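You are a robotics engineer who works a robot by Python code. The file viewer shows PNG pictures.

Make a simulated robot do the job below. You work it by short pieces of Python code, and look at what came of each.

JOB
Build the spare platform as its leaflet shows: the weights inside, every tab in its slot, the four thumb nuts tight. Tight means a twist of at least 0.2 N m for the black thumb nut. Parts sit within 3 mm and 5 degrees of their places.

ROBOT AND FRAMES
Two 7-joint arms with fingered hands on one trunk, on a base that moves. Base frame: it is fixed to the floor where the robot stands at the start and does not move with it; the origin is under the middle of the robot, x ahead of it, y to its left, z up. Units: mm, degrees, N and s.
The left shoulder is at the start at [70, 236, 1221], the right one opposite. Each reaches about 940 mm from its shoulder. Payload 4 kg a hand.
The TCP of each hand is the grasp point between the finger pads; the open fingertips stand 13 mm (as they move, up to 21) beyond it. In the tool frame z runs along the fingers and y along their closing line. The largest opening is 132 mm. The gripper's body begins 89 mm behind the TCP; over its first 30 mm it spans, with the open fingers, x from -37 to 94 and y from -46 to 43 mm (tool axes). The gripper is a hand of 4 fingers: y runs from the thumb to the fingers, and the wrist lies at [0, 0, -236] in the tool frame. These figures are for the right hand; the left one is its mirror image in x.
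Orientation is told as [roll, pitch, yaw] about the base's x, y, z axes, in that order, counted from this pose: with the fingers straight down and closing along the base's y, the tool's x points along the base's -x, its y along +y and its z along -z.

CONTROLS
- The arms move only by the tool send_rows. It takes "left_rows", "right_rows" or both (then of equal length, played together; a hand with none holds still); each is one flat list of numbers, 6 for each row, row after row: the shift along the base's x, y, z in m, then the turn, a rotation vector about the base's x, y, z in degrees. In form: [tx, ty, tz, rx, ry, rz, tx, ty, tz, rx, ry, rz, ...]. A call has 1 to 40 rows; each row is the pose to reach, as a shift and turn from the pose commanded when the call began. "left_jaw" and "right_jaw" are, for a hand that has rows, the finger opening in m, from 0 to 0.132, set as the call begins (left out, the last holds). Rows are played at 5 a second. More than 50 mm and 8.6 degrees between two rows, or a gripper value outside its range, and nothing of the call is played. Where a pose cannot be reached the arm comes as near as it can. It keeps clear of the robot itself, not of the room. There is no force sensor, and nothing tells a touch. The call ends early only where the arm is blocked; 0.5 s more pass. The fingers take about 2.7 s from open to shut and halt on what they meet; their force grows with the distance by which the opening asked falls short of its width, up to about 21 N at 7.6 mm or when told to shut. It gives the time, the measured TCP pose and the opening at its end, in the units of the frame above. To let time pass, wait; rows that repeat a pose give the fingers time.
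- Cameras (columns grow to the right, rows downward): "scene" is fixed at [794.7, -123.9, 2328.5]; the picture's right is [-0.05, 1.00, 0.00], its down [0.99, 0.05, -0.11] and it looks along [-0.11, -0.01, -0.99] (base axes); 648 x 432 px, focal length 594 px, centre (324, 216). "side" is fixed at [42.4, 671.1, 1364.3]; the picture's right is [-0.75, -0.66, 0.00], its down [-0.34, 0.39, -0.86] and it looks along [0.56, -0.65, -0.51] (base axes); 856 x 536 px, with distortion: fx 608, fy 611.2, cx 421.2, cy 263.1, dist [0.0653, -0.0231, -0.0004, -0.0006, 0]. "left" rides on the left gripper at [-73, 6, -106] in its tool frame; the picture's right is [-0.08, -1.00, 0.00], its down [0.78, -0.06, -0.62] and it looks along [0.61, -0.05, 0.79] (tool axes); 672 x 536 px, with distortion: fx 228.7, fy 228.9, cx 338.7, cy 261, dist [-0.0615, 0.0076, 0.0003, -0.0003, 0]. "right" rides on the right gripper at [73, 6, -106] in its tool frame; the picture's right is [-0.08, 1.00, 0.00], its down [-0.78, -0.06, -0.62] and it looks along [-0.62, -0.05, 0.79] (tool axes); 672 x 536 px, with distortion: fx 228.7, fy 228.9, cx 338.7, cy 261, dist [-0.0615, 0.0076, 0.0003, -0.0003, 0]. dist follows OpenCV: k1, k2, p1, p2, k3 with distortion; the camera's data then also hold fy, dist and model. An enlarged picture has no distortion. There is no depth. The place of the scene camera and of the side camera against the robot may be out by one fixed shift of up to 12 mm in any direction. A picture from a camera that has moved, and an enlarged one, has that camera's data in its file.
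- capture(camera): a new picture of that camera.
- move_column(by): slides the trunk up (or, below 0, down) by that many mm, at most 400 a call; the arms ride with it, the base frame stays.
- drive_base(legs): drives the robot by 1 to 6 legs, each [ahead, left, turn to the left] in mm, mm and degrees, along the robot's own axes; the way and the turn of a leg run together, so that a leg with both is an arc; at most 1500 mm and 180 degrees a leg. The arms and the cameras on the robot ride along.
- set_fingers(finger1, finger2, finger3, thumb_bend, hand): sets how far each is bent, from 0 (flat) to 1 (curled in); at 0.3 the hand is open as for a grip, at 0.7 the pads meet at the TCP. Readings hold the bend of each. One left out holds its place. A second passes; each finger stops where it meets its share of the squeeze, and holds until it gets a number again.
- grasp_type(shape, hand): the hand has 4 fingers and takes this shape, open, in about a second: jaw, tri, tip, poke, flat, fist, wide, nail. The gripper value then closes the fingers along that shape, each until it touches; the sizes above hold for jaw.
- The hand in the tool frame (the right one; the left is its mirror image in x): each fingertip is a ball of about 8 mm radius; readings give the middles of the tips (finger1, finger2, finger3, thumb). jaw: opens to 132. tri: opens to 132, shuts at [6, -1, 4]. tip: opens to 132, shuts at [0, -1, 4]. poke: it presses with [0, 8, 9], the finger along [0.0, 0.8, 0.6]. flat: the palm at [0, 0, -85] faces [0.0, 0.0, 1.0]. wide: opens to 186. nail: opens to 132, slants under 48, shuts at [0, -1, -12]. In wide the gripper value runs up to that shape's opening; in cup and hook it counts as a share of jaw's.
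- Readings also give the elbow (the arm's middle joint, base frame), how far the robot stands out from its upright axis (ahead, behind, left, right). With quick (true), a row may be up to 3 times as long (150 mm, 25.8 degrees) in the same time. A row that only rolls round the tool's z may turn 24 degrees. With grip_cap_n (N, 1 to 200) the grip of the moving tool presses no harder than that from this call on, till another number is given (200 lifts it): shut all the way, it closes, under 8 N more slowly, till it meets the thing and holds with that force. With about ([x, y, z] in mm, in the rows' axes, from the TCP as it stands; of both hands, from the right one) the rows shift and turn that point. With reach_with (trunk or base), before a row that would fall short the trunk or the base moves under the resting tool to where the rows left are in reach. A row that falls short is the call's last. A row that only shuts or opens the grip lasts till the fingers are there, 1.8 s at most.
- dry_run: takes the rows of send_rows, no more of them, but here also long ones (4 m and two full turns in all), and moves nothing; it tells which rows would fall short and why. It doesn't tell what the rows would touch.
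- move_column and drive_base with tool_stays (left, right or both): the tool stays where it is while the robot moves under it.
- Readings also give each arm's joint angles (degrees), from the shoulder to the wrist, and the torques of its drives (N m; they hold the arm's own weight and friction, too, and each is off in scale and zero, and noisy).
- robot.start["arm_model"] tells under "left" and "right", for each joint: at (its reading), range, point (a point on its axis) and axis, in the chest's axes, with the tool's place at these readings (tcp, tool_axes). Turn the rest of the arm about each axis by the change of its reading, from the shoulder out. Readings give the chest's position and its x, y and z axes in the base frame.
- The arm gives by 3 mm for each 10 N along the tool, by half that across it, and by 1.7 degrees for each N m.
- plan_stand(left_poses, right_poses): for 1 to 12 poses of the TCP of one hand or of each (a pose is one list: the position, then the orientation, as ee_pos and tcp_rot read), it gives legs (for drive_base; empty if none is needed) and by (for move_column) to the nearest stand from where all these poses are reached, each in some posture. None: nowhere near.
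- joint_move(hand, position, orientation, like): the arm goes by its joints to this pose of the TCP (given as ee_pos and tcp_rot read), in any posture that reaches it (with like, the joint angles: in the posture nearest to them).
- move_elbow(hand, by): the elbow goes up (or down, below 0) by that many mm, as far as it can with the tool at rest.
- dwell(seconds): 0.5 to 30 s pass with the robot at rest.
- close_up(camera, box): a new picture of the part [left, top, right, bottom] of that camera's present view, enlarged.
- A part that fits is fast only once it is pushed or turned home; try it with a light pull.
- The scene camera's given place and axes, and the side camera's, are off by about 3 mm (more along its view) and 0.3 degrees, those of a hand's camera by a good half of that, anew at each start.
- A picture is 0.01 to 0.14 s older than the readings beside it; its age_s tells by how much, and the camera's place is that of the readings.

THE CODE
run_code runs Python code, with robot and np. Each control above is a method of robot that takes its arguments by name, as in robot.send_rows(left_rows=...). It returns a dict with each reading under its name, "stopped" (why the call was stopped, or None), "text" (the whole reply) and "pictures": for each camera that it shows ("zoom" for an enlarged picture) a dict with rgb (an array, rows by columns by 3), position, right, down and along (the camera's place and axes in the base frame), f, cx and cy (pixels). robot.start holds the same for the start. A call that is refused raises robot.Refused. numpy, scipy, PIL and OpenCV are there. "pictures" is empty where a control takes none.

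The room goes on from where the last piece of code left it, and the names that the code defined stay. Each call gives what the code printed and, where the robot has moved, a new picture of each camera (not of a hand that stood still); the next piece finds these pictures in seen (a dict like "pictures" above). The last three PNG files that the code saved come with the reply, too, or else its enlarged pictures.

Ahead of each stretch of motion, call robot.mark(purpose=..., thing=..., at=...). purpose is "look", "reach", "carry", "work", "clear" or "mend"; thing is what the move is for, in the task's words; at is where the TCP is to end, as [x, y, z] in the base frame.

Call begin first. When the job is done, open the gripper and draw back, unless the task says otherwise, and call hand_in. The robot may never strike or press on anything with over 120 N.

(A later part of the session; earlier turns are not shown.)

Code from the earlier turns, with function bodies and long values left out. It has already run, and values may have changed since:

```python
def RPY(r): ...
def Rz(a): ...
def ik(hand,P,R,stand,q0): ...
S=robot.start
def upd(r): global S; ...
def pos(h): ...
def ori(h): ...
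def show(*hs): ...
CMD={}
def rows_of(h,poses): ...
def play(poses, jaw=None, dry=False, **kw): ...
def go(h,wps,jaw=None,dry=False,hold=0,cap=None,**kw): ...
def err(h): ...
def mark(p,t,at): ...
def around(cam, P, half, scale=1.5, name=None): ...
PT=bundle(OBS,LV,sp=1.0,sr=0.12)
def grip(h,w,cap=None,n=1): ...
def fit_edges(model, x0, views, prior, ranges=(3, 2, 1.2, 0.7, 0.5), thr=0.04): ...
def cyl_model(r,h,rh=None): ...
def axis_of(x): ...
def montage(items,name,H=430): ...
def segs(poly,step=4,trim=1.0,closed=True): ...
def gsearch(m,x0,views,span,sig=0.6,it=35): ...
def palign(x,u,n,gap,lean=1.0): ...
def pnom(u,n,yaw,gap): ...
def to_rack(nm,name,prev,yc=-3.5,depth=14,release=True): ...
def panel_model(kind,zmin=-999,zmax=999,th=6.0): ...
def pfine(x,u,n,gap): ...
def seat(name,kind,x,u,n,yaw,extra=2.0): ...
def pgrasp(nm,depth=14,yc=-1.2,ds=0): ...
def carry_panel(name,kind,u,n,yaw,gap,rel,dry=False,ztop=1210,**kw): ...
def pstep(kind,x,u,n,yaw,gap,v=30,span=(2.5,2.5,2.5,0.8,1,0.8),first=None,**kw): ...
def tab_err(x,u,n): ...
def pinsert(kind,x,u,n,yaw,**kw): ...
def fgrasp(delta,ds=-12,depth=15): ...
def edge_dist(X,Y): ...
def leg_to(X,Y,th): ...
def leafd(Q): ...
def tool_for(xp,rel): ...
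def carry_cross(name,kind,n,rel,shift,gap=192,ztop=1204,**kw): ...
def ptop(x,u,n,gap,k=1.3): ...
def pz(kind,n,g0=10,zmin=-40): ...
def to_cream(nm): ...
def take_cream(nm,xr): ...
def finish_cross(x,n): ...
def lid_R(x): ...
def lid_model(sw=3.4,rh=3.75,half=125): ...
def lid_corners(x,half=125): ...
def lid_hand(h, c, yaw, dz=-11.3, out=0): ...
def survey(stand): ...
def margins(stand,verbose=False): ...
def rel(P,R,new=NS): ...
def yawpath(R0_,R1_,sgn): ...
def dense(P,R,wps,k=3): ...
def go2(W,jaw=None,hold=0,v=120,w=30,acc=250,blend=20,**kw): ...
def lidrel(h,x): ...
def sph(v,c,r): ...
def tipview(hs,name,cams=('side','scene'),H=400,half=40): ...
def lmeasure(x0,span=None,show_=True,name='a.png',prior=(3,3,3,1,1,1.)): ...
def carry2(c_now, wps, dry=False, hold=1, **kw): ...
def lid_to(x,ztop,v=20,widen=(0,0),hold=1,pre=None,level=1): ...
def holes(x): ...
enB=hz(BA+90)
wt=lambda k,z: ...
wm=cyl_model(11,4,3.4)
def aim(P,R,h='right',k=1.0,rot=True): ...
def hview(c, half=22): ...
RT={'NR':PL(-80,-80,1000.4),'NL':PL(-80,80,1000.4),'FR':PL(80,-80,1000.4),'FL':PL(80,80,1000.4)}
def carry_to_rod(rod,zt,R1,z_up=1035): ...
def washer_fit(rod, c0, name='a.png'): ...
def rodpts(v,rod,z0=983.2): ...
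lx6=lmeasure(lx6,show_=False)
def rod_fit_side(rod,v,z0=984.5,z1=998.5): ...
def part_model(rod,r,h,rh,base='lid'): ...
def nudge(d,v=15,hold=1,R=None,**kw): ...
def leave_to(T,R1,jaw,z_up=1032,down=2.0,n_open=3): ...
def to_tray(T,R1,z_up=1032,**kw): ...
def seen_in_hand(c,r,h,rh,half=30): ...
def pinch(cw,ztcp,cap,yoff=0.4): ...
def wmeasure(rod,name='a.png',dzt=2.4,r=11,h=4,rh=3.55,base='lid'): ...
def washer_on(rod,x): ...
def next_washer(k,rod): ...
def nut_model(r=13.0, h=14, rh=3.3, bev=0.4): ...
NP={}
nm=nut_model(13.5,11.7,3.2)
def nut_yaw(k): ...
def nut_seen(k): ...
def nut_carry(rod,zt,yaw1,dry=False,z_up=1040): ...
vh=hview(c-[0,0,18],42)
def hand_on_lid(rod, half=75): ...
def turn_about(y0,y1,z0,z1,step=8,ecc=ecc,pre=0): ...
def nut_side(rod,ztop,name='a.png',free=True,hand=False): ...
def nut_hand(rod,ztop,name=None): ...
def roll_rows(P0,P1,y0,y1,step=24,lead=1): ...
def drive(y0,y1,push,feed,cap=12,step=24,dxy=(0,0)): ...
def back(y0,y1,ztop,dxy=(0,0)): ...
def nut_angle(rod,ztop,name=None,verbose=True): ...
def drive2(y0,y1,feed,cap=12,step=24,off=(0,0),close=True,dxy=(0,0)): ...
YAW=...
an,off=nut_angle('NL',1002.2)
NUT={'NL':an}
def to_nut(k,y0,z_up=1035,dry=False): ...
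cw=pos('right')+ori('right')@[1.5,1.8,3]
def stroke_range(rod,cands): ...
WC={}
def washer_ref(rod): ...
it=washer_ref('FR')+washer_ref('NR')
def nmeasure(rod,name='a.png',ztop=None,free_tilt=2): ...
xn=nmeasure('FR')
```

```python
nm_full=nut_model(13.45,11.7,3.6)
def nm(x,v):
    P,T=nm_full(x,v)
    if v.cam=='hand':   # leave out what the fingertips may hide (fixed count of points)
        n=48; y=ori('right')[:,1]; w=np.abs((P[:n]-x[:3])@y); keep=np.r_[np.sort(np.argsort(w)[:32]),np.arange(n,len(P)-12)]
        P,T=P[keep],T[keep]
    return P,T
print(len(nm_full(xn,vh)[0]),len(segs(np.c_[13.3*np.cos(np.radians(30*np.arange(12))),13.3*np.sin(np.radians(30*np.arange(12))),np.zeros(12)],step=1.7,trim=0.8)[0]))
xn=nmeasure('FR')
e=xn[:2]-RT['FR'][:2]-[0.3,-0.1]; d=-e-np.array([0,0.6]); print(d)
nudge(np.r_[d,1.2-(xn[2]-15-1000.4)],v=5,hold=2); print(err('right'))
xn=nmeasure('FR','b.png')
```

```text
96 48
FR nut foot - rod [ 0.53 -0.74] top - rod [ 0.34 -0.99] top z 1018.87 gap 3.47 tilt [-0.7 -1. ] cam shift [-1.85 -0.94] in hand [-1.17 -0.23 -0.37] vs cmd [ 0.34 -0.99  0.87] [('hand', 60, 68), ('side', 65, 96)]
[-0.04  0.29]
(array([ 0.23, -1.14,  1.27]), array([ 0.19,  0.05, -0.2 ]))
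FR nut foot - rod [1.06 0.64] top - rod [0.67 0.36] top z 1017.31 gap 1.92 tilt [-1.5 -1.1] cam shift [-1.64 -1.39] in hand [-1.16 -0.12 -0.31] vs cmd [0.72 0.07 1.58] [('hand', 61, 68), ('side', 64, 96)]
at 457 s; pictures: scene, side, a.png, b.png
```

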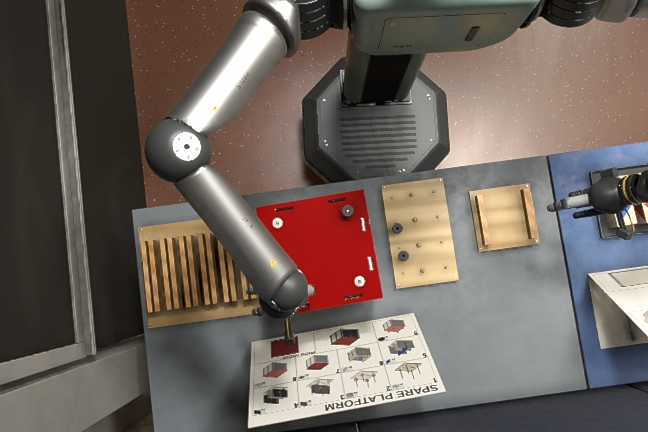

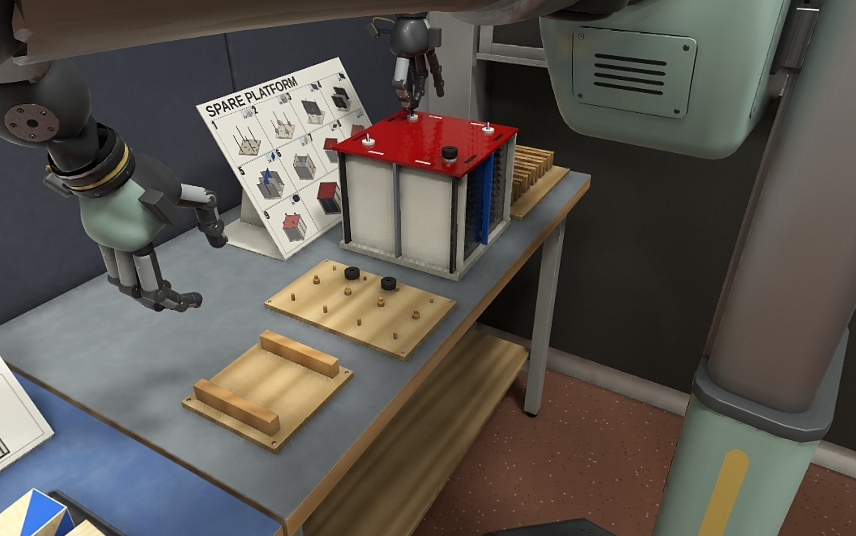

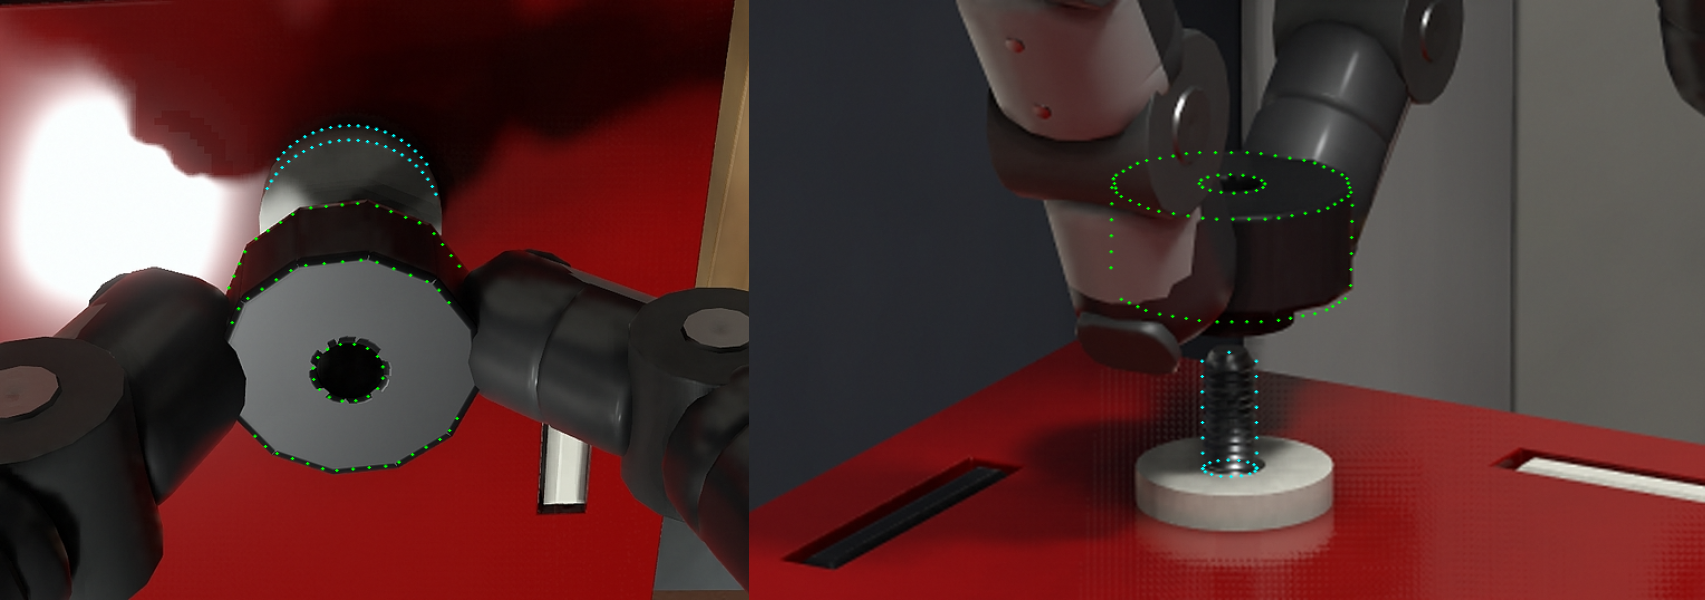

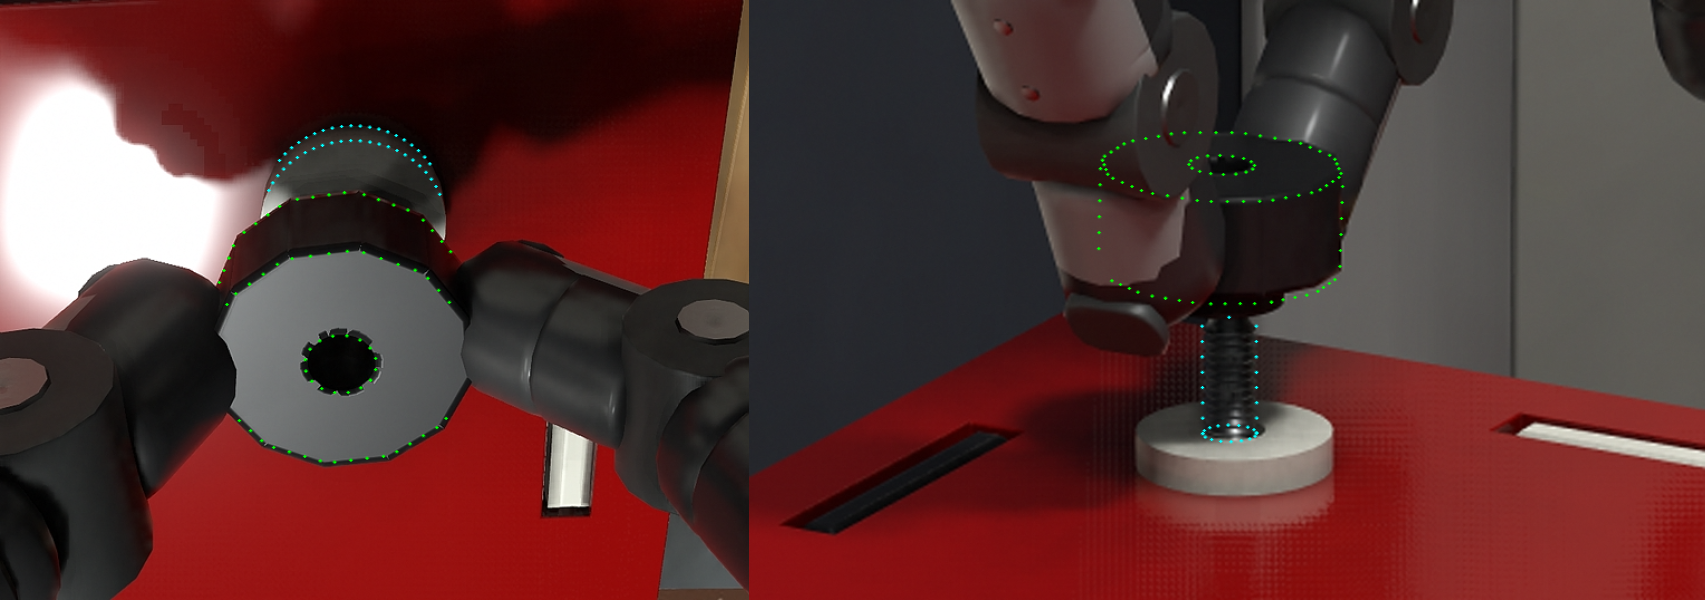

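```python
def nut_down(d,ztop):
    P,R=CMD['right']; gap=ztop-15-1000.4; dz=ztop-1006.6
    go('right',[(P+np.r_[d,-min(0.8,gap*0.4)],R,4),(P+np.r_[d,-gap-2.5],R,6),(P+np.r_[d,-dz],R,10)],acc=100,blend=0.3,hold=1); print(err('right'),S['right_joint torques'])
nut_down([-0.65,-0.65],xn[2])
xn=nmeasure('FR',ztop=1007,free_tilt=5)
```

```text
(array([ 0.48, -0.89,  1.58]), array([ 0.17,  0.15, -0.2 ])) [28.34, -2.24, 6.65, -4.25, -0.46, -0.34, -0.04]
FR nut foot - rod [-1.27 -0.11] top - rod [-1.09 -0.5 ] top z 1006.65 gap -8.74 tilt [ 0.7 -1.5] cam shift [ 0.28 -0.62] in hand [-0.55 -0.29 -0.05] vs cmd [-0.4  -0.14  1.63] [('hand', 67, 68), ('side', 54, 96)]
at 459 s; pictures: scene, right, side, a.png
```

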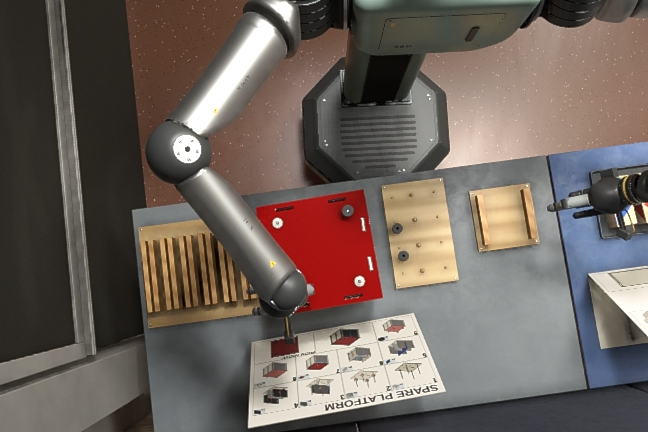

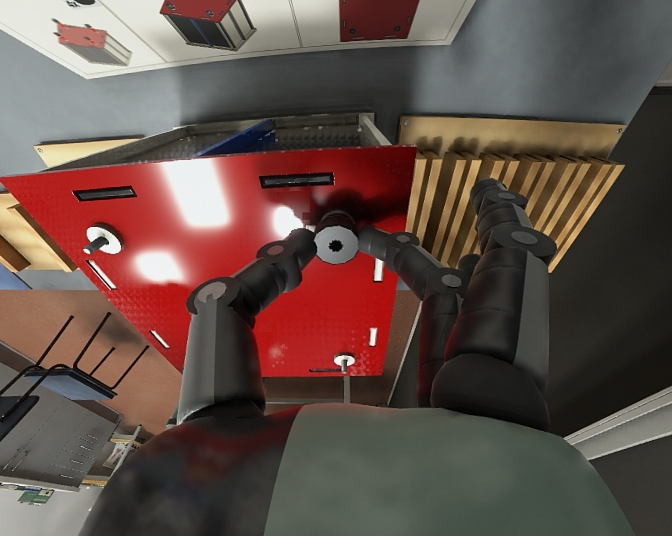

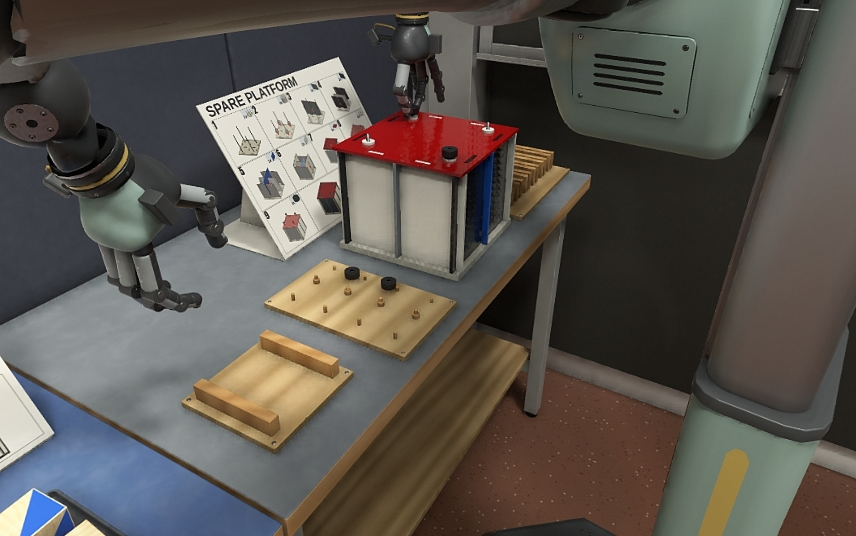

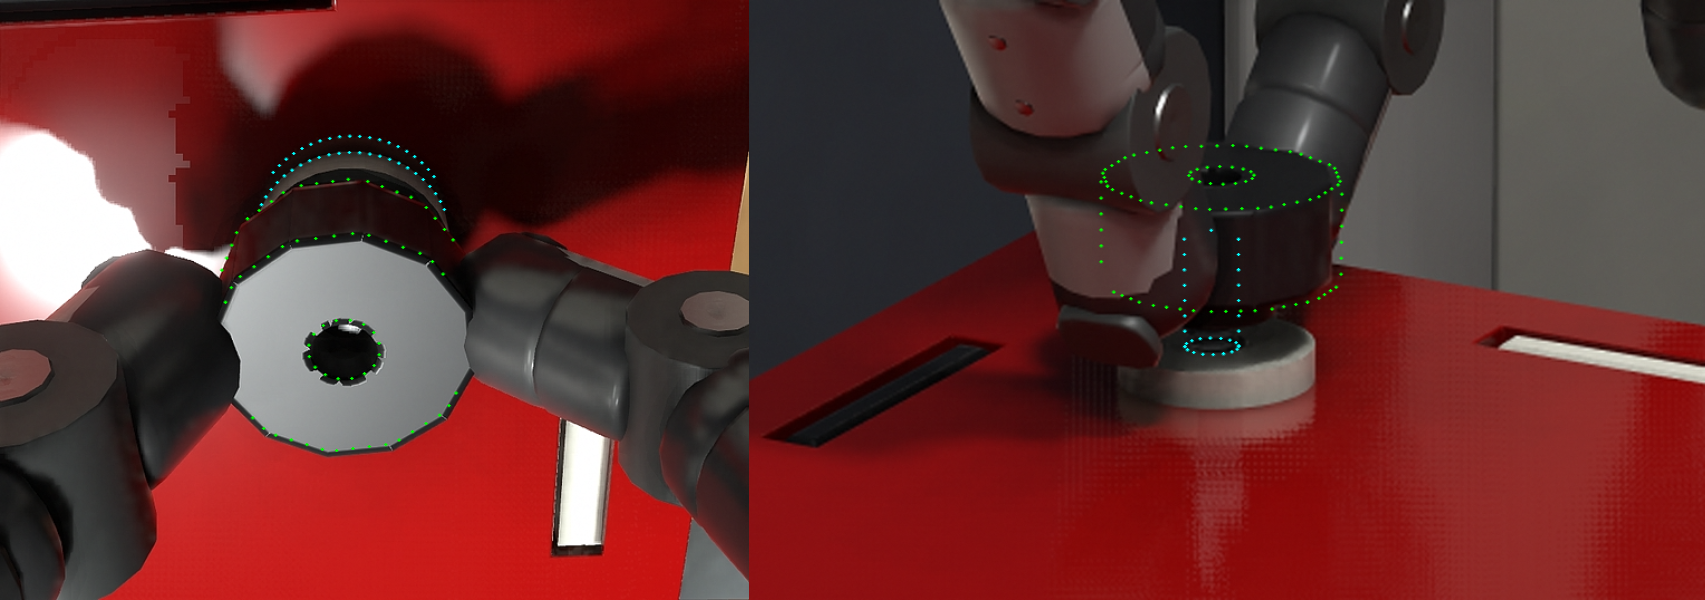

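```python
mark('work','black thumb nut',np.r_[RT['FR'][:2],1001])
def nut_z(rod,z,name='a.png'):
    c=np.r_[RT[rod][:2],z]; vs=around('side',np.r_[c[:2],997],20,1)
    x=gsearch(nm,np.r_[c,0,0,15],[vs],(.01,.01,1.6,.01,.01,15),it=12,sig=0.4); x,info=fit_edges(nm,x,[vs],np.array([.1,.1,1,.01,.01,5.]),ranges=(0.7,0.5))
    print(rod,'nut top z',round(x[2],2),info); ZV.append((vs,[(nm(x,vs)[0],(0,255,0))])); montage(ZV[-4:],name,H=310)
    return x[2]
def run_down(rod,y_first,yhi,ylo,n=4):
    global YAW,ZV; ZV=[]
    nudge([0,0,-0.6],v=5,hold=0) if False else None
    P=CMD['right'][0].copy(); play({'right':roll_rows(P-[0,0,0.6],P-[0,0,1.5],y_first,ylo,16,lead=1)}); YAW=ylo; print(err('right'),S['right_joint torques'])
    z=nut_z(rod,1005.9); an,off=nut_angle(rod,z)
    if z>1006.4: print('not caught'); return z
    for i in range(n-1):
        back(YAW,yhi,z,dxy=0.4*off); an,off=nut_angle(rod,z)
        if np.linalg.norm(off)>2.6: print('off axis'); YAW=yhi; return z
        drive2(yhi,ylo,(yhi-ylo)/360,off=0.5*off); z0=z; z=nut_z(rod,z-0.9); an,off=nut_angle(rod,z)
        if z0-z<0.5 or S['stopped']: print('slow'); break
    return z
zn=run_down('FR',195,215,-115); show('right')
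```

```text
(array([-0.02, -0.29,  0.78]), array([ 0.18, -0.08, -0.3 ])) [27.83, -0.08, 6.58, -2.16, -1.21, -0.37, 0.04]
FR nut top z 1005.68 [('side', 62, 96)]
   corner 23.5 to the closing line 18.8 (15 = on flats) cost 194 in hand [ 0.43  0.53 -1.38] rod - axis [0.64 0.83] tq7 0.04
   corner 22.75 to the closing line 17.9 (15 = on flats) cost 170 in hand [ 0.21  0.68 -0.59] rod - axis [0.88 0.15] tq7 -0.02
drive to -115 t 472.5 w 21.0 yaw err -0.4 err [-0.3 -1.5  0.9] tq [29.98, -1.21, 7.55, -3.22, -0.41, -0.3, -0.07] tips [0.0, 17.4, 4.7] [-0.3, -20.1, 3.3]
FR nut top z 1004.74 [('side', 60, 96)]
   corner 4.25 to the closing line 29.7 (15 = on flats) cost 190 in hand [-0.67 -0.91 -0.33] rod - axis [-1.12  0.45] tq7 -0.07
   corner 3.25 to the closing line 27.9 (15 = on flats) cost 164 in hand [ 0.   -0.48 -1.03] rod - axis [0.05 0.99] tq7 -0.06
drive to -115 t 481.5 w 21.6 yaw err -0.2 err [ 1.1 -2.4 -0.7] tq [30.81, -2.17, 8.41, -1.82, 0.27, -0.1, -0.1] tips [0.3, 18.1, 5.3] [0.4, -20.7, 3.5]
FR nut top z 1003.72 [('side', 59, 96)]
   corner 28.25 to the closing line 23.4 (15 = on flats) cost 149 in hand [ 1.   -0.56 -1.92] rod - axis [-0.08  1.81] tq7 -0.1
   corner 27.75 to the closing line 22.7 (15 = on flats) cost 215 in hand [-0.57  1.51 -1.22] rod - axis [ 0.71 -0.98] tq7 -0.09
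drive to -115 t 490.8 w 20.6 yaw err -0.1 err [-0.5 -0.7  0.3] tq [30.5, -1.32, 8.13, -3.52, -0.02, -0.57, -0.05] tips [0.4, 16.7, 5.3] [-0.1, -20.0, 2.5]
FR nut top z 1002.84 [('side', 62, 96)]
   corner 28.5 to the closing line 23.6 (15 = on flats) cost 99 in hand [-0.95 -0.28 -1.04] rod - axis [-0.67 -0.07] tq7 -0.05
t 490.8 stopped None base [220.1, 36.4, 6.2] chest [222.2, 38.0, 1341.1]
  right [830.5, -197.1, 1001.8] [-0.2, -0.1, -115.1] w 20.6 q [100.6, 41.7, -112.2, 85.1, -75.6, 9.2, 164.3] elb [611.0, -366.8, 1383.2] 
    tips [[23.0, 77.5, 3.0], [0.4, 16.7, 5.3], [-22.9, 77.0, 4.1], [-0.1, -20.0, 2.5]] [0.26, 0.65, 0.27, 0.63]
at 491 s; pictures: scene, right, side, a.png
```

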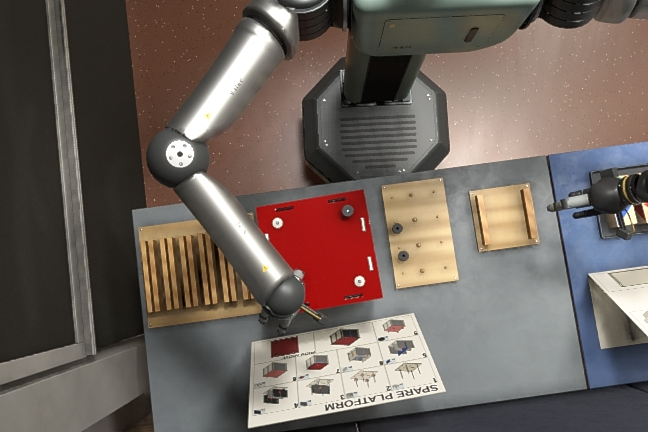

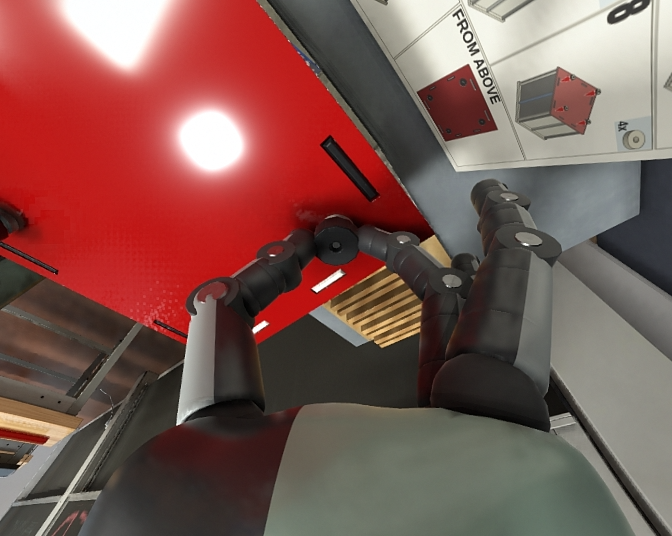

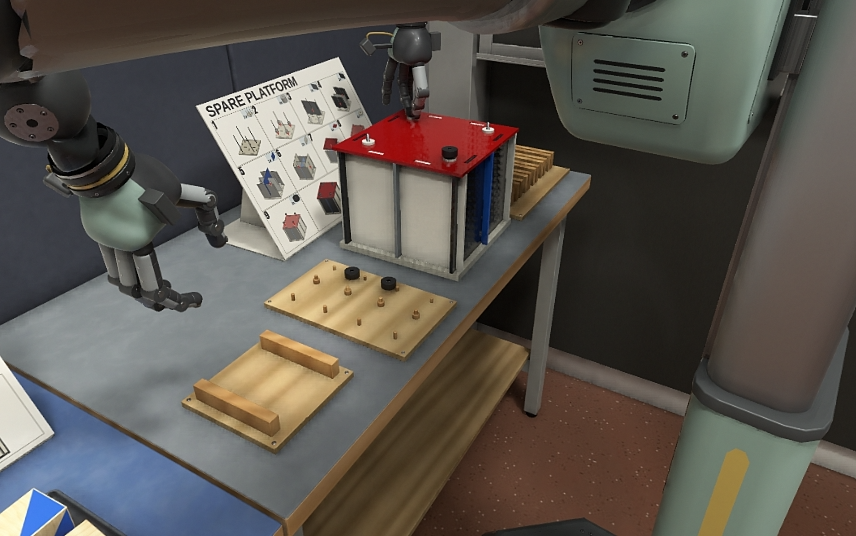

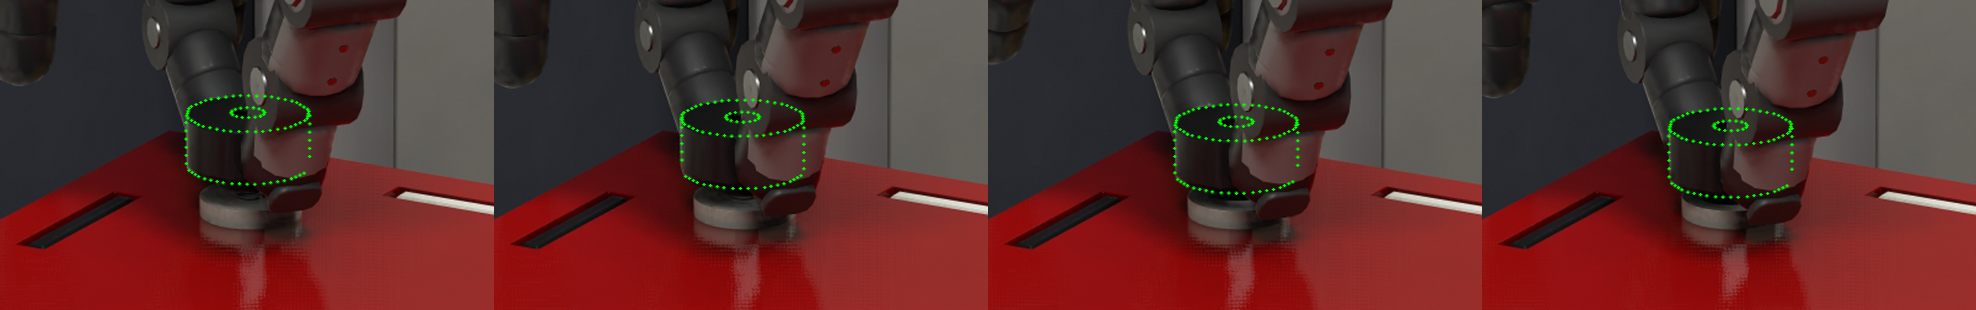

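```python
def tighten(rod,z,yhi,ylo,first=150,goal=0.32):
    global YAW
    an,off=nut_angle(rod,z,verbose=False); y=yhi-((yhi-(an+15))%30)
    back(YAW,y,z-0.2,dxy=0.4*off); an,off=nut_angle(rod,z); YAW=y; e0=(S['right_tcp_rot'][2]-y+180)%360-180; print('free yaw err',round(e0,2))
    drive2(YAW,YAW-first,first/360,step=15,off=0.5*off,cap=200); YAW-=first; nut_angle(rod,z-0.4)
    return tighten_on(rod,ylo,goal)
def load():
    return S['right_joint torques'][6]+0.05,((S['right_tcp_rot'][2]-YAW+180)%360-180+0.1)/1.7
def tighten_on(rod,ylo,goal=0.32):
    global YAW
    while True:
        a,b=load(); t=0.65*a+0.35*b; print('   torque',round(a,2),'give',round(b,2))
        if t>=goal or YAW-10<ylo: break
        st=min(45 if t<0.1 else 30 if t<0.2 else 15,YAW-ylo)
        drive2(YAW,YAW-st,st/500,step=10 if st>20 else 7.5,close=False,cap=200); YAW-=st; nut_angle(rod,1002.2,'c.png')
    return nut_z(rod,1002.2)
zn=tighten('FR',zn,215,-115); show('right')
```

```text
corner 28.75 to the closing line 14.8 (15 = on flats) cost 190 in hand [-0.21  0.89 -1.55] rod - axis [ 0.53 -0.47] tq7 -0.03
free yaw err 0.4
drive to 43.5 t 498.6 w 20.0 yaw err 0.1 err [ 0.1 -2.  -0.4] tq [30.04, -2.34, 8.44, -1.78, 0.76, -0.07, 0.03] tips [0.5, 16.8, 4.8] [0.6, -18.3, 3.5]
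   corner 27.0 to the closing line 13.4 (15 = on flats) cost 322 in hand [-0.81  0.64 -1.96] rod - axis [-0.08  0.39] tq7 0.03
   torque 0.08 give 0.12
drive to -1.5 t 500.0 w 20.0 yaw err 0.1 err [ 0.2 -1.6  0.1] tq [33.07, -1.6, 9.5, -3.9, 0.81, -0.67, 0.14] tips [0.5, 16.8, 4.8] [0.6, -18.3, 3.5]
   corner 13.5 to the closing line 14.9 (15 = on flats) cost 87 in hand [-0.68  0.59 -1.29] rod - axis [0.09 0.29] tq7 0.14
   torque 0.19 give 0.12
drive to -31.5 t 500.9 w 20.1 yaw err 0.5 err [-0.7 -0.2  0.3] tq [30.67, -1.33, 8.39, -4.06, 0.28, -0.52, 0.19] tips [0.5, 16.8, 4.8] [0.6, -18.3, 3.5]
   corner 16.5 to the closing line 17.5 (15 = on flats) cost 74 in hand [-0.72  0.45 -1.1 ] rod - axis [0.19 0.07] tq7 0.19
   torque 0.24 give 0.35
drive to -46.5 t 501.7 w 20.0 yaw err 0.6 err [-0.5 -0.2  0.5] tq [31.18, -1.56, 8.47, -5.11, 0.56, -0.64, 0.21] tips [0.5, 16.8, 4.8] [0.2, -19.8, 2.2]
   corner 3.25 to the closing line 19.2 (15 = on flats) cost 87 in hand [-0.76  0.26 -1.  ] rod - axis [ 0.09 -0.15] tq7 0.21
   torque 0.26 give 0.41
drive to -61.5 t 502.6 w 20.2 yaw err 0.4 err [-0.3 -0.2  0.6] tq [31.28, -1.44, 8.57, -5.01, 0.42, -0.51, 0.36] tips [0.5, 16.8, 4.8] [0.2, -19.8, 2.2]
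   corner 20.75 to the closing line 21.8 (15 = on flats) cost 75 in hand [-0.91 -0.05 -0.9 ] rod - axis [-0.15 -0.45] tq7 0.36
   torque 0.41 give 0.29
FR nut top z 1002.42 [('side', 74, 96)]
t 502.6 stopped None base [220.1, 36.4, 6.2] chest [221.7, 38.3, 1343.3]
  right [830.7, -196.9, 1001.3] [-0.2, 0.3, -61.1] w 20.2 q [103.2, 40.7, -117.3, 85.6, -72.2, 11.6, 111.4] elb [608.9, -364.5, 1389.3] 
    tips [[23.1, 85.8, -0.2], [0.5, 16.8, 4.8], [-23.7, 76.4, 3.7], [0.2, -19.8, 2.2]] [0.17, 0.65, 0.27, 0.63]
at 503 s; pictures: scene, right, side, c.png, a.png
```

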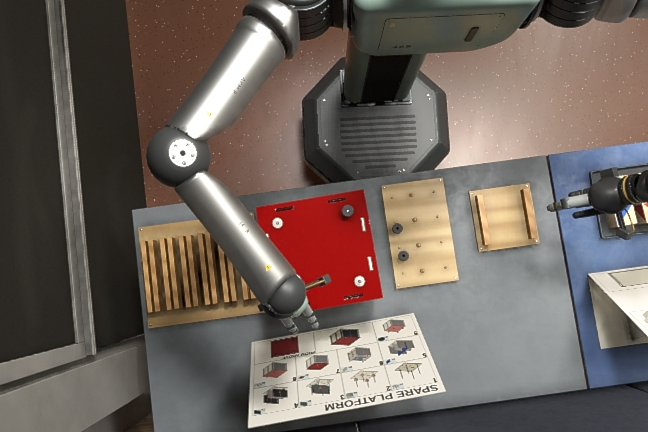

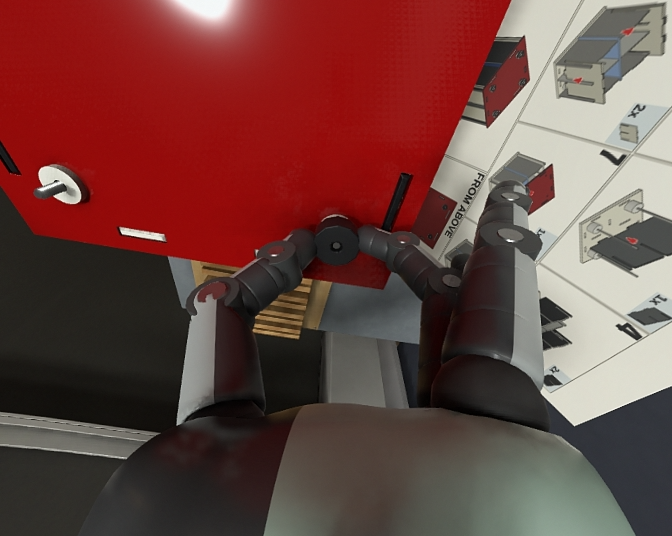

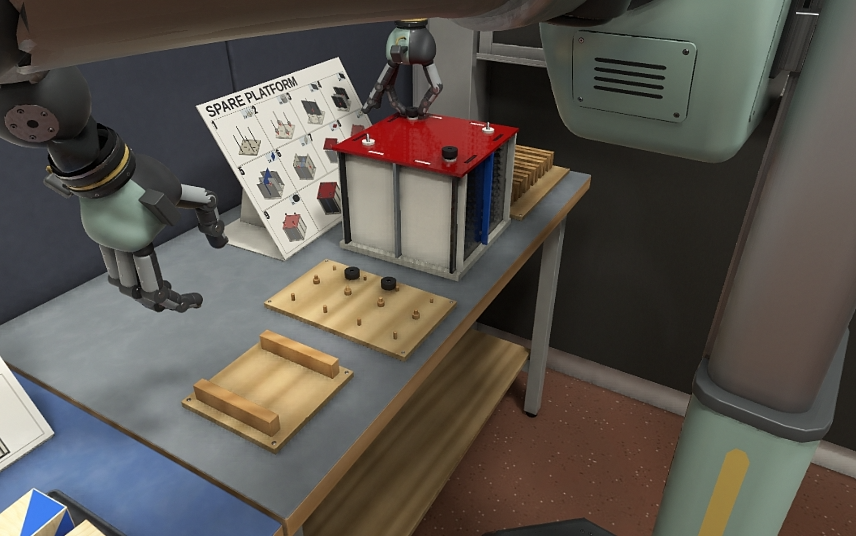

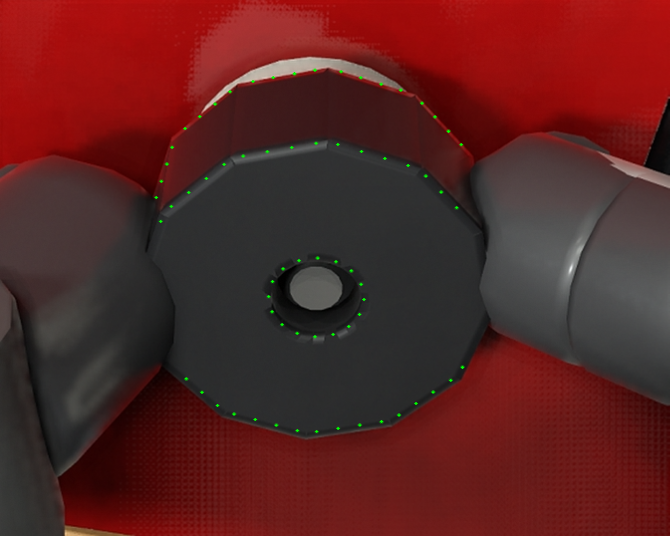

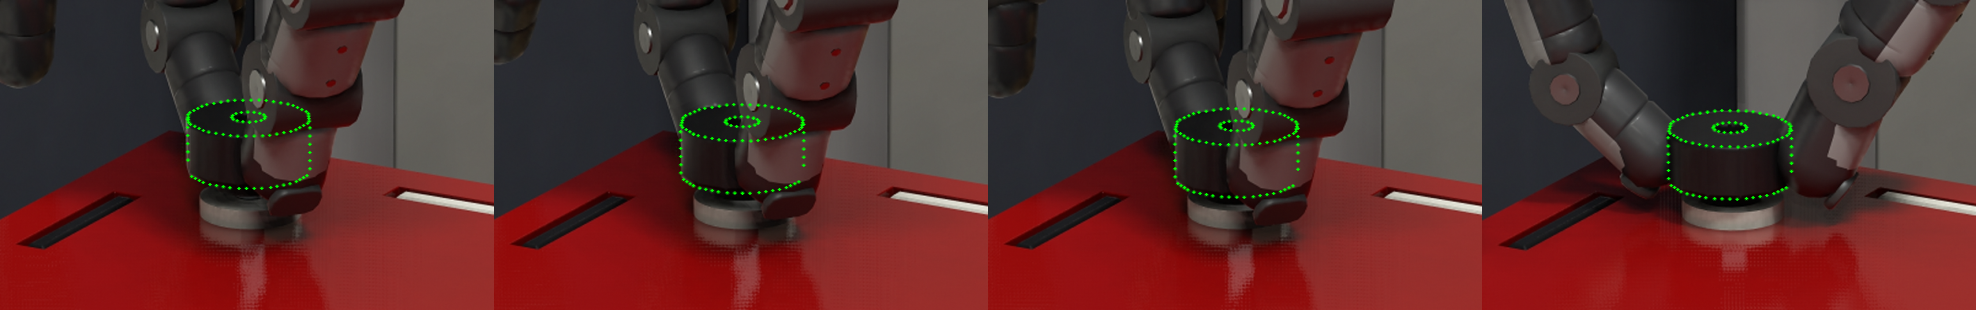

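```python
upd(robot.dwell(seconds=0.5)); print(load())
mark('clear','black thumb nut',np.r_[RT['FR'][:2],1035])
grip('right',36,n=1); an,off=nut_angle('FR',1002.2); NUT['FR']=an; print(load())
lx7=lmeasure(lx6,show_=False)
it=washer_ref('FL')+washer_ref('NR'); montage(it,'b.png',H=310)
mark('reach','black thumb nut',np.r_[NP['n2'][:2],804.8]); print(nut_yaw('n2'))
to_nut('n2',YAW); show('right'); print(err('right'))
xn=nut_seen('n2')
```

```text
(0.36, np.float64(0.29411764705882687))
   corner 22.25 to the closing line 23.8 (15 = on flats) cost 63 in hand [-0.16 -0.59 -1.3 ] rod - axis [-0.98 -0.04] tq7 -0.04
(0.010000000000000002, np.float64(0.05882352941176471))
lid [ 735.56 -136.74  982.92   12.84   -0.04   -0.  ] [('side', 254, 344), ('scene', 144, 344)]
FL washer - rod [-0.34 -0.47  0.09] [('side', 96, 96), ('scene', 44, 60)] tip [0.44 0.12] [('scene', 20, 20)]
NR washer - rod [-0.6  -0.7   0.23] [('side', 96, 96), ('scene', 51, 60)] tip [ 0.1 -0.2] [('scene', 20, 20)]
7.419717843148906
t 509.7 stopped None base [220.1, 36.4, 6.2] chest [221.7, 39.5, 1346.5]
  right [654.1, 59.8, 808.6] [-0.5, 0.3, 7.4] w 37.4 q [84.2, 6.2, -125.8, 92.0, -54.1, -6.9, 84.1] elb [657.4, -165.7, 1291.1] 
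    tips [[23.3, 101.9, -11.9], [0.0, 25.9, 5.1], [-23.2, 101.8, -12.5], [0.5, -28.5, 3.1]] [0.01, 0.59, 0.01, 0.58]
(array([-0.32, -0.27,  0.1 ]), array([-0.53,  0.23, -0.02]))
in tool frame [1.13 3.85 3.26] vs fixed cameras [-1.95  3.37] corner 10.8 [('hand', 24, 68)]
at 510 s; pictures: scene, right, side, b.png, c.png
```

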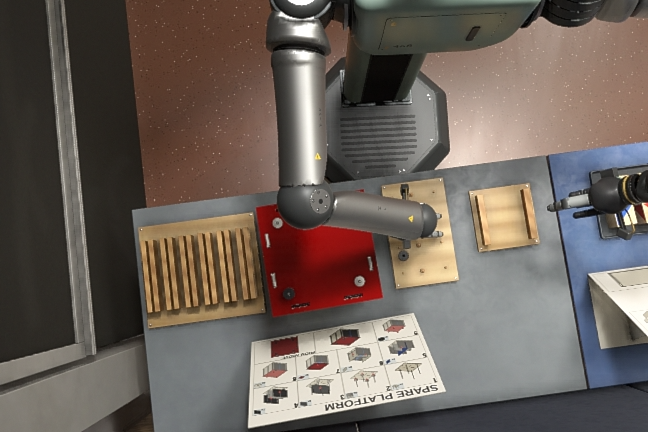

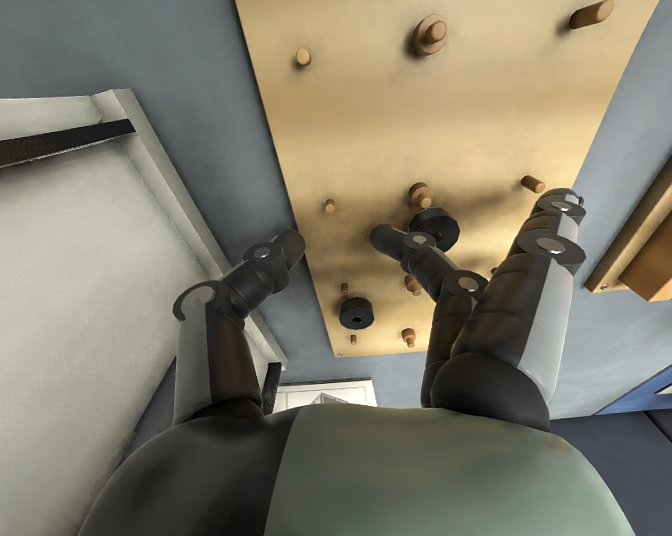

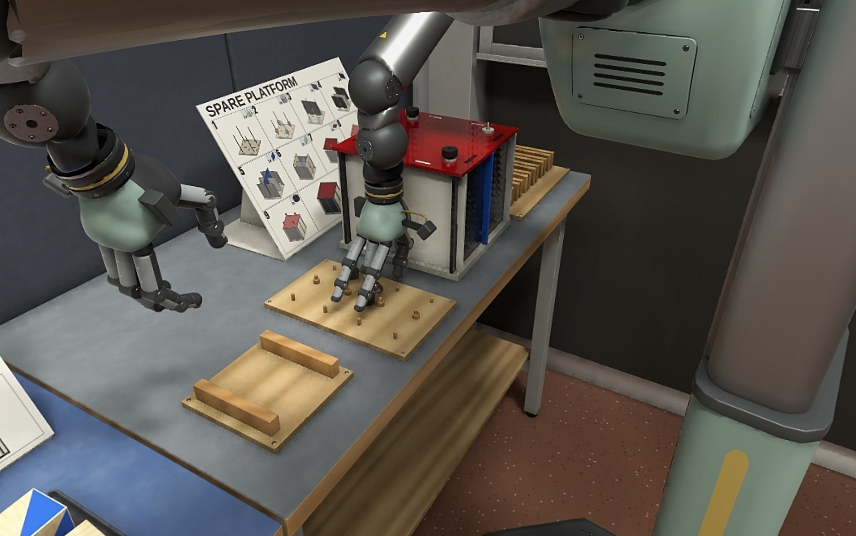

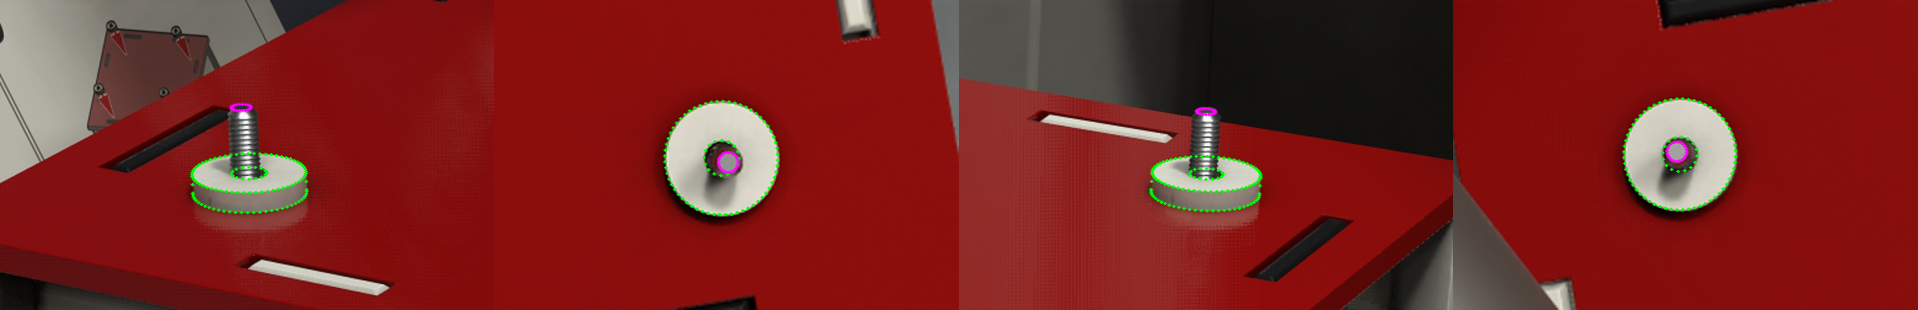

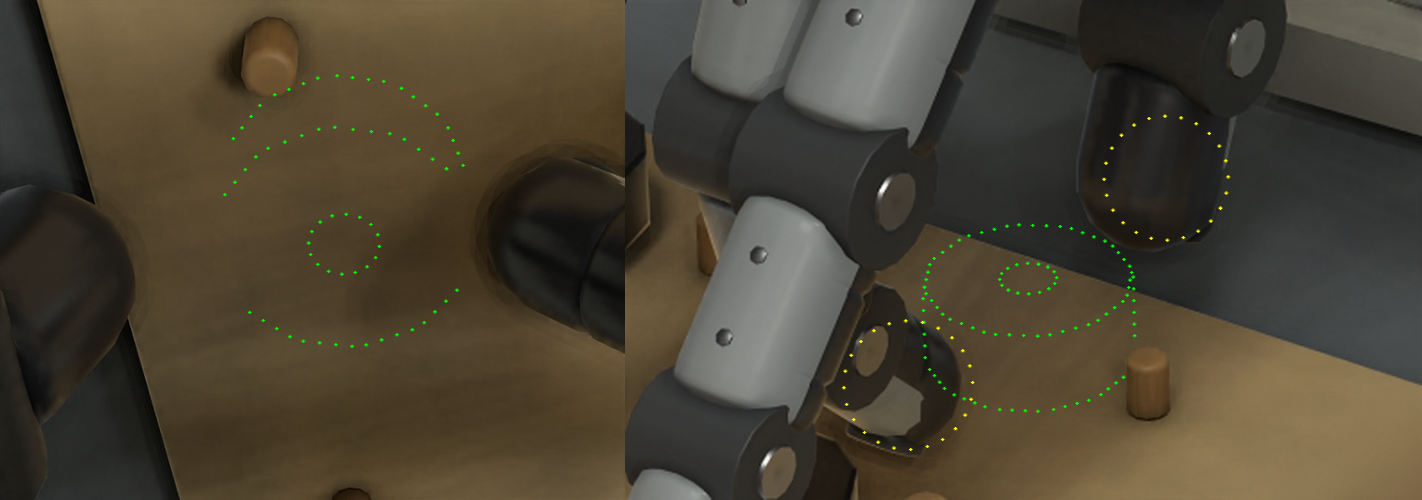

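```python
vh=hview(np.array([648,112,800.]),45); vs=around('side',np.array([648,108,802.]),30,1); vc=around('scene',np.array([648,108,802.]),30,1)
montage([(vh,[]),(vs,[])],'a.png',H=560); montage([(vc,[])],'b.png',H=432)
print(S['text'][:1500])
lx8=lmeasure(lx7,show_=False)
```

```text
time: 509.7
left_ee_pos: [601.5, 408.6, 1010.8]
left_tcp_rot: [-26.9, -1.1, 12.6]
left_gripper_width: 60.5
left_shape: fingers
left_bend: [0.57, 0.5, 0.57, 0.5]
left_fingertips: [[-23.0, 28.6, 5.5], [0.0, 41.6, 4.5], [23.1, 30.0, 5.4], [0.1, -42.5, 3.9]]
left_joint angles: [105.6, 83.8, -116.5, 117.6, -61.1, 16.3, -138.6]
left_joint torques: [10.72, -2.31, 8.92, 1.36, 0.54, 0.36, 0.24]
left_elbow: [293.7, 624.5, 1350.5]
right_ee_pos: [654.1, 59.8, 808.6]
right_tcp_rot: [-0.5, 0.3, 7.4]
right_gripper_width: 37.4
right_shape: tip
right_bend: [0.01, 0.59, 0.01, 0.58]
right_fingertips: [[23.3, 101.9, -11.9], [0.0, 25.9, 5.1], [-23.2, 101.8, -12.5], [0.5, -28.5, 3.1]]
right_joint angles: [84.2, 6.2, -125.8, 92.0, -54.1, -6.9, 84.1]
right_joint torques: [27.32, -0.47, 6.75, 1.23, 0.01, -0.23, -0.02]
right_elbow: [657.4, -165.7, 1291.1]
right joints allow a turn about the tool's z of: [100.0, -270.0]
trunk travel left (down, up): [-824.0, 116.0]
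robot x, y, heading: [220.1, 36.4, 6.2]
stands out: [512.0, 288.0, 652.0, 318.0]
chest position: [221.7, 39.5, 1346.5]
chest axes: [[0.9943, 0.1064, -0.0031], [-0.1064, 0.9943, -0.0017], [0.0029, 0.002, 1.0]]
lid [ 735.38 -136.49  983.03   12.82   -0.03    0.02] [('side', 198, 344), ('scene', 127, 344)]
at 510 s; pictures: a.png, b.png
```

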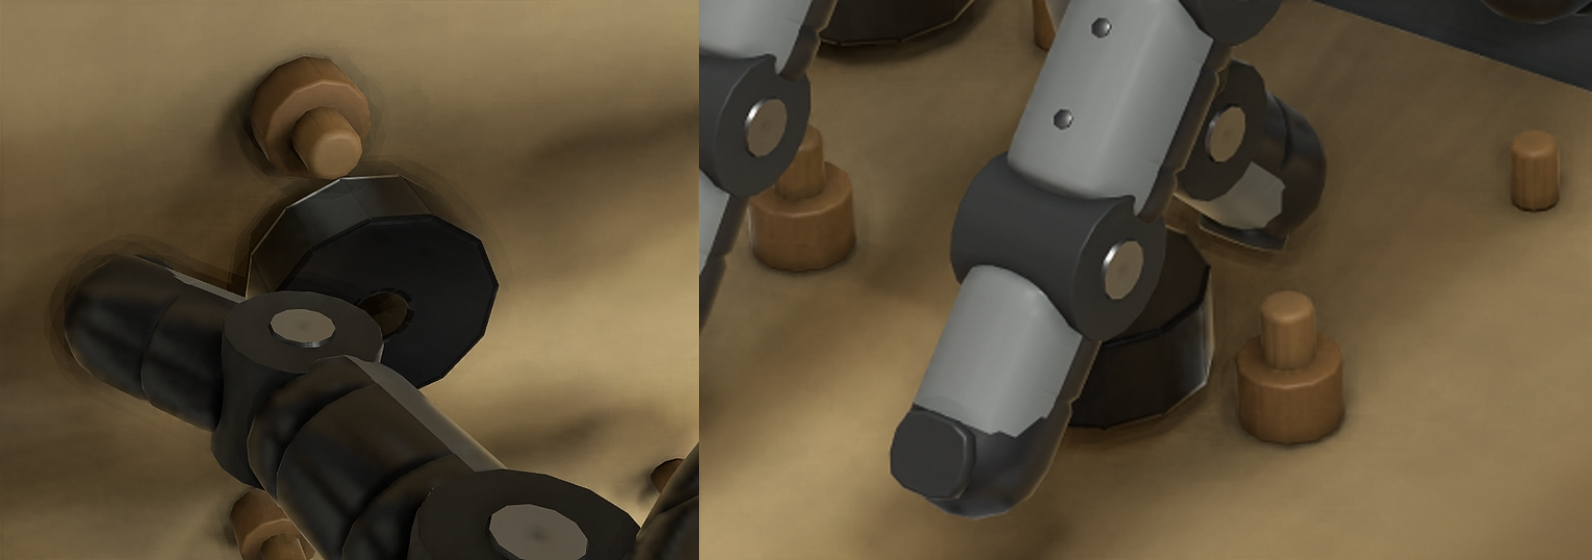

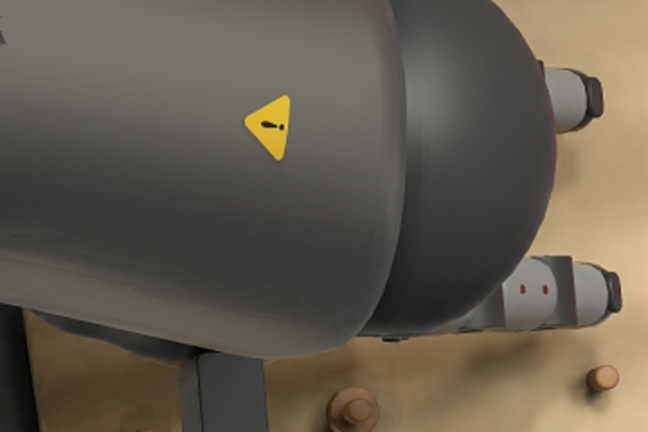

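```python
def nm_plain(x,v): return nm_full(x,v)
p0=vh.onz((380/560*536,312/560*536),805.3) if hasattr(vh,'onz') else None; print(p0)
x=gsearch(nm_full,np.r_[p0,0,0,15],[vh,vs],(4,4,1.5,3,3,15),it=30,sig=0.4); x,info=fit_edges(nm_full,x,[vh,vs],np.array([1,1,1,2,2,5.]),ranges=(0.8,0.6)); print(x,info)
montage([(v_,[(nm_full(x,v_)[0],(0,255,0))]) for v_ in(vh,vs)],'a.png',H=560)
for k in('pg2','pg3','w2','w3','n3'): print(k,np.round((PT[k]-x[:3])@Rz(10.8),1))
```

```text
[647.18 115.3  805.3 ]
[647.86 115.84 805.38  -1.39  -0.83  13.06] [('hand', 65, 96), ('side', 50, 96)]
pg2 [-20.6  -7.9  -1. ]
pg3 [45.5 -7.8 -1. ]
w2 [-20.5  52.3  15. ]
w3 [45.5 52.5 14.9]
n3 [ 67.7 -51.3  -0.3]
at 510 s; pictures: a.png
```

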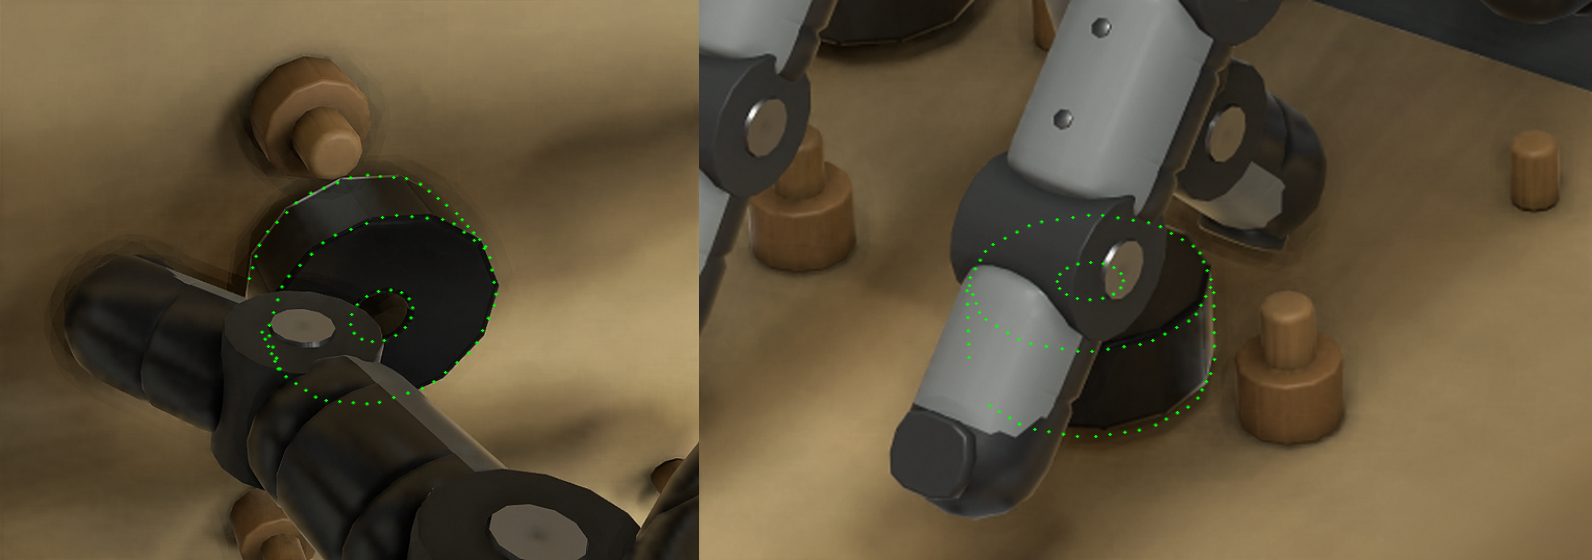

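```python
NP['n2']=np.r_[x[:2],805.3,0,0,13.0]
mark('mend','black thumb nut',np.r_[NP['n2'][:2],804.8])
P,R=CMD['right']; T=np.r_[NP['n2'][:2],808.5]; R1=RPY([0,0,26])
go('right',[(P+[0,0,26],R),(T+[0,0,26],R1),(T,R1,40)],v=80,w=35,acc=200,blend=10,hold=2); show('right'); print(err('right'))
xn=nut_seen('n2')
```

```text
t 512.4 stopped None base [220.1, 36.4, 6.2] chest [222.1, 39.8, 1342.5]
  right [648.2, 114.8, 810.0] [-0.2, 0.3, 26.1] w 37.4 q [83.3, -1.8, -124.1, 85.6, -56.0, -4.4, 68.2] elb [647.2, -118.8, 1285.4] 
    tips [[23.3, 101.9, -11.9], [0.0, 25.9, 5.1], [-23.2, 101.8, -12.5], [0.5, -28.5, 3.1]] [0.01, 0.59, 0.01, 0.58]
(array([ 0.34, -1.04,  1.5 ]), array([-0.31,  0.18,  0.1 ]))
in tool frame [-0.57  0.34  4.69] vs fixed cameras [ 0.68 -0.51] corner 20.1 [('hand', 59, 68)]
at 512 s; pictures: scene, right, side, c.png
```

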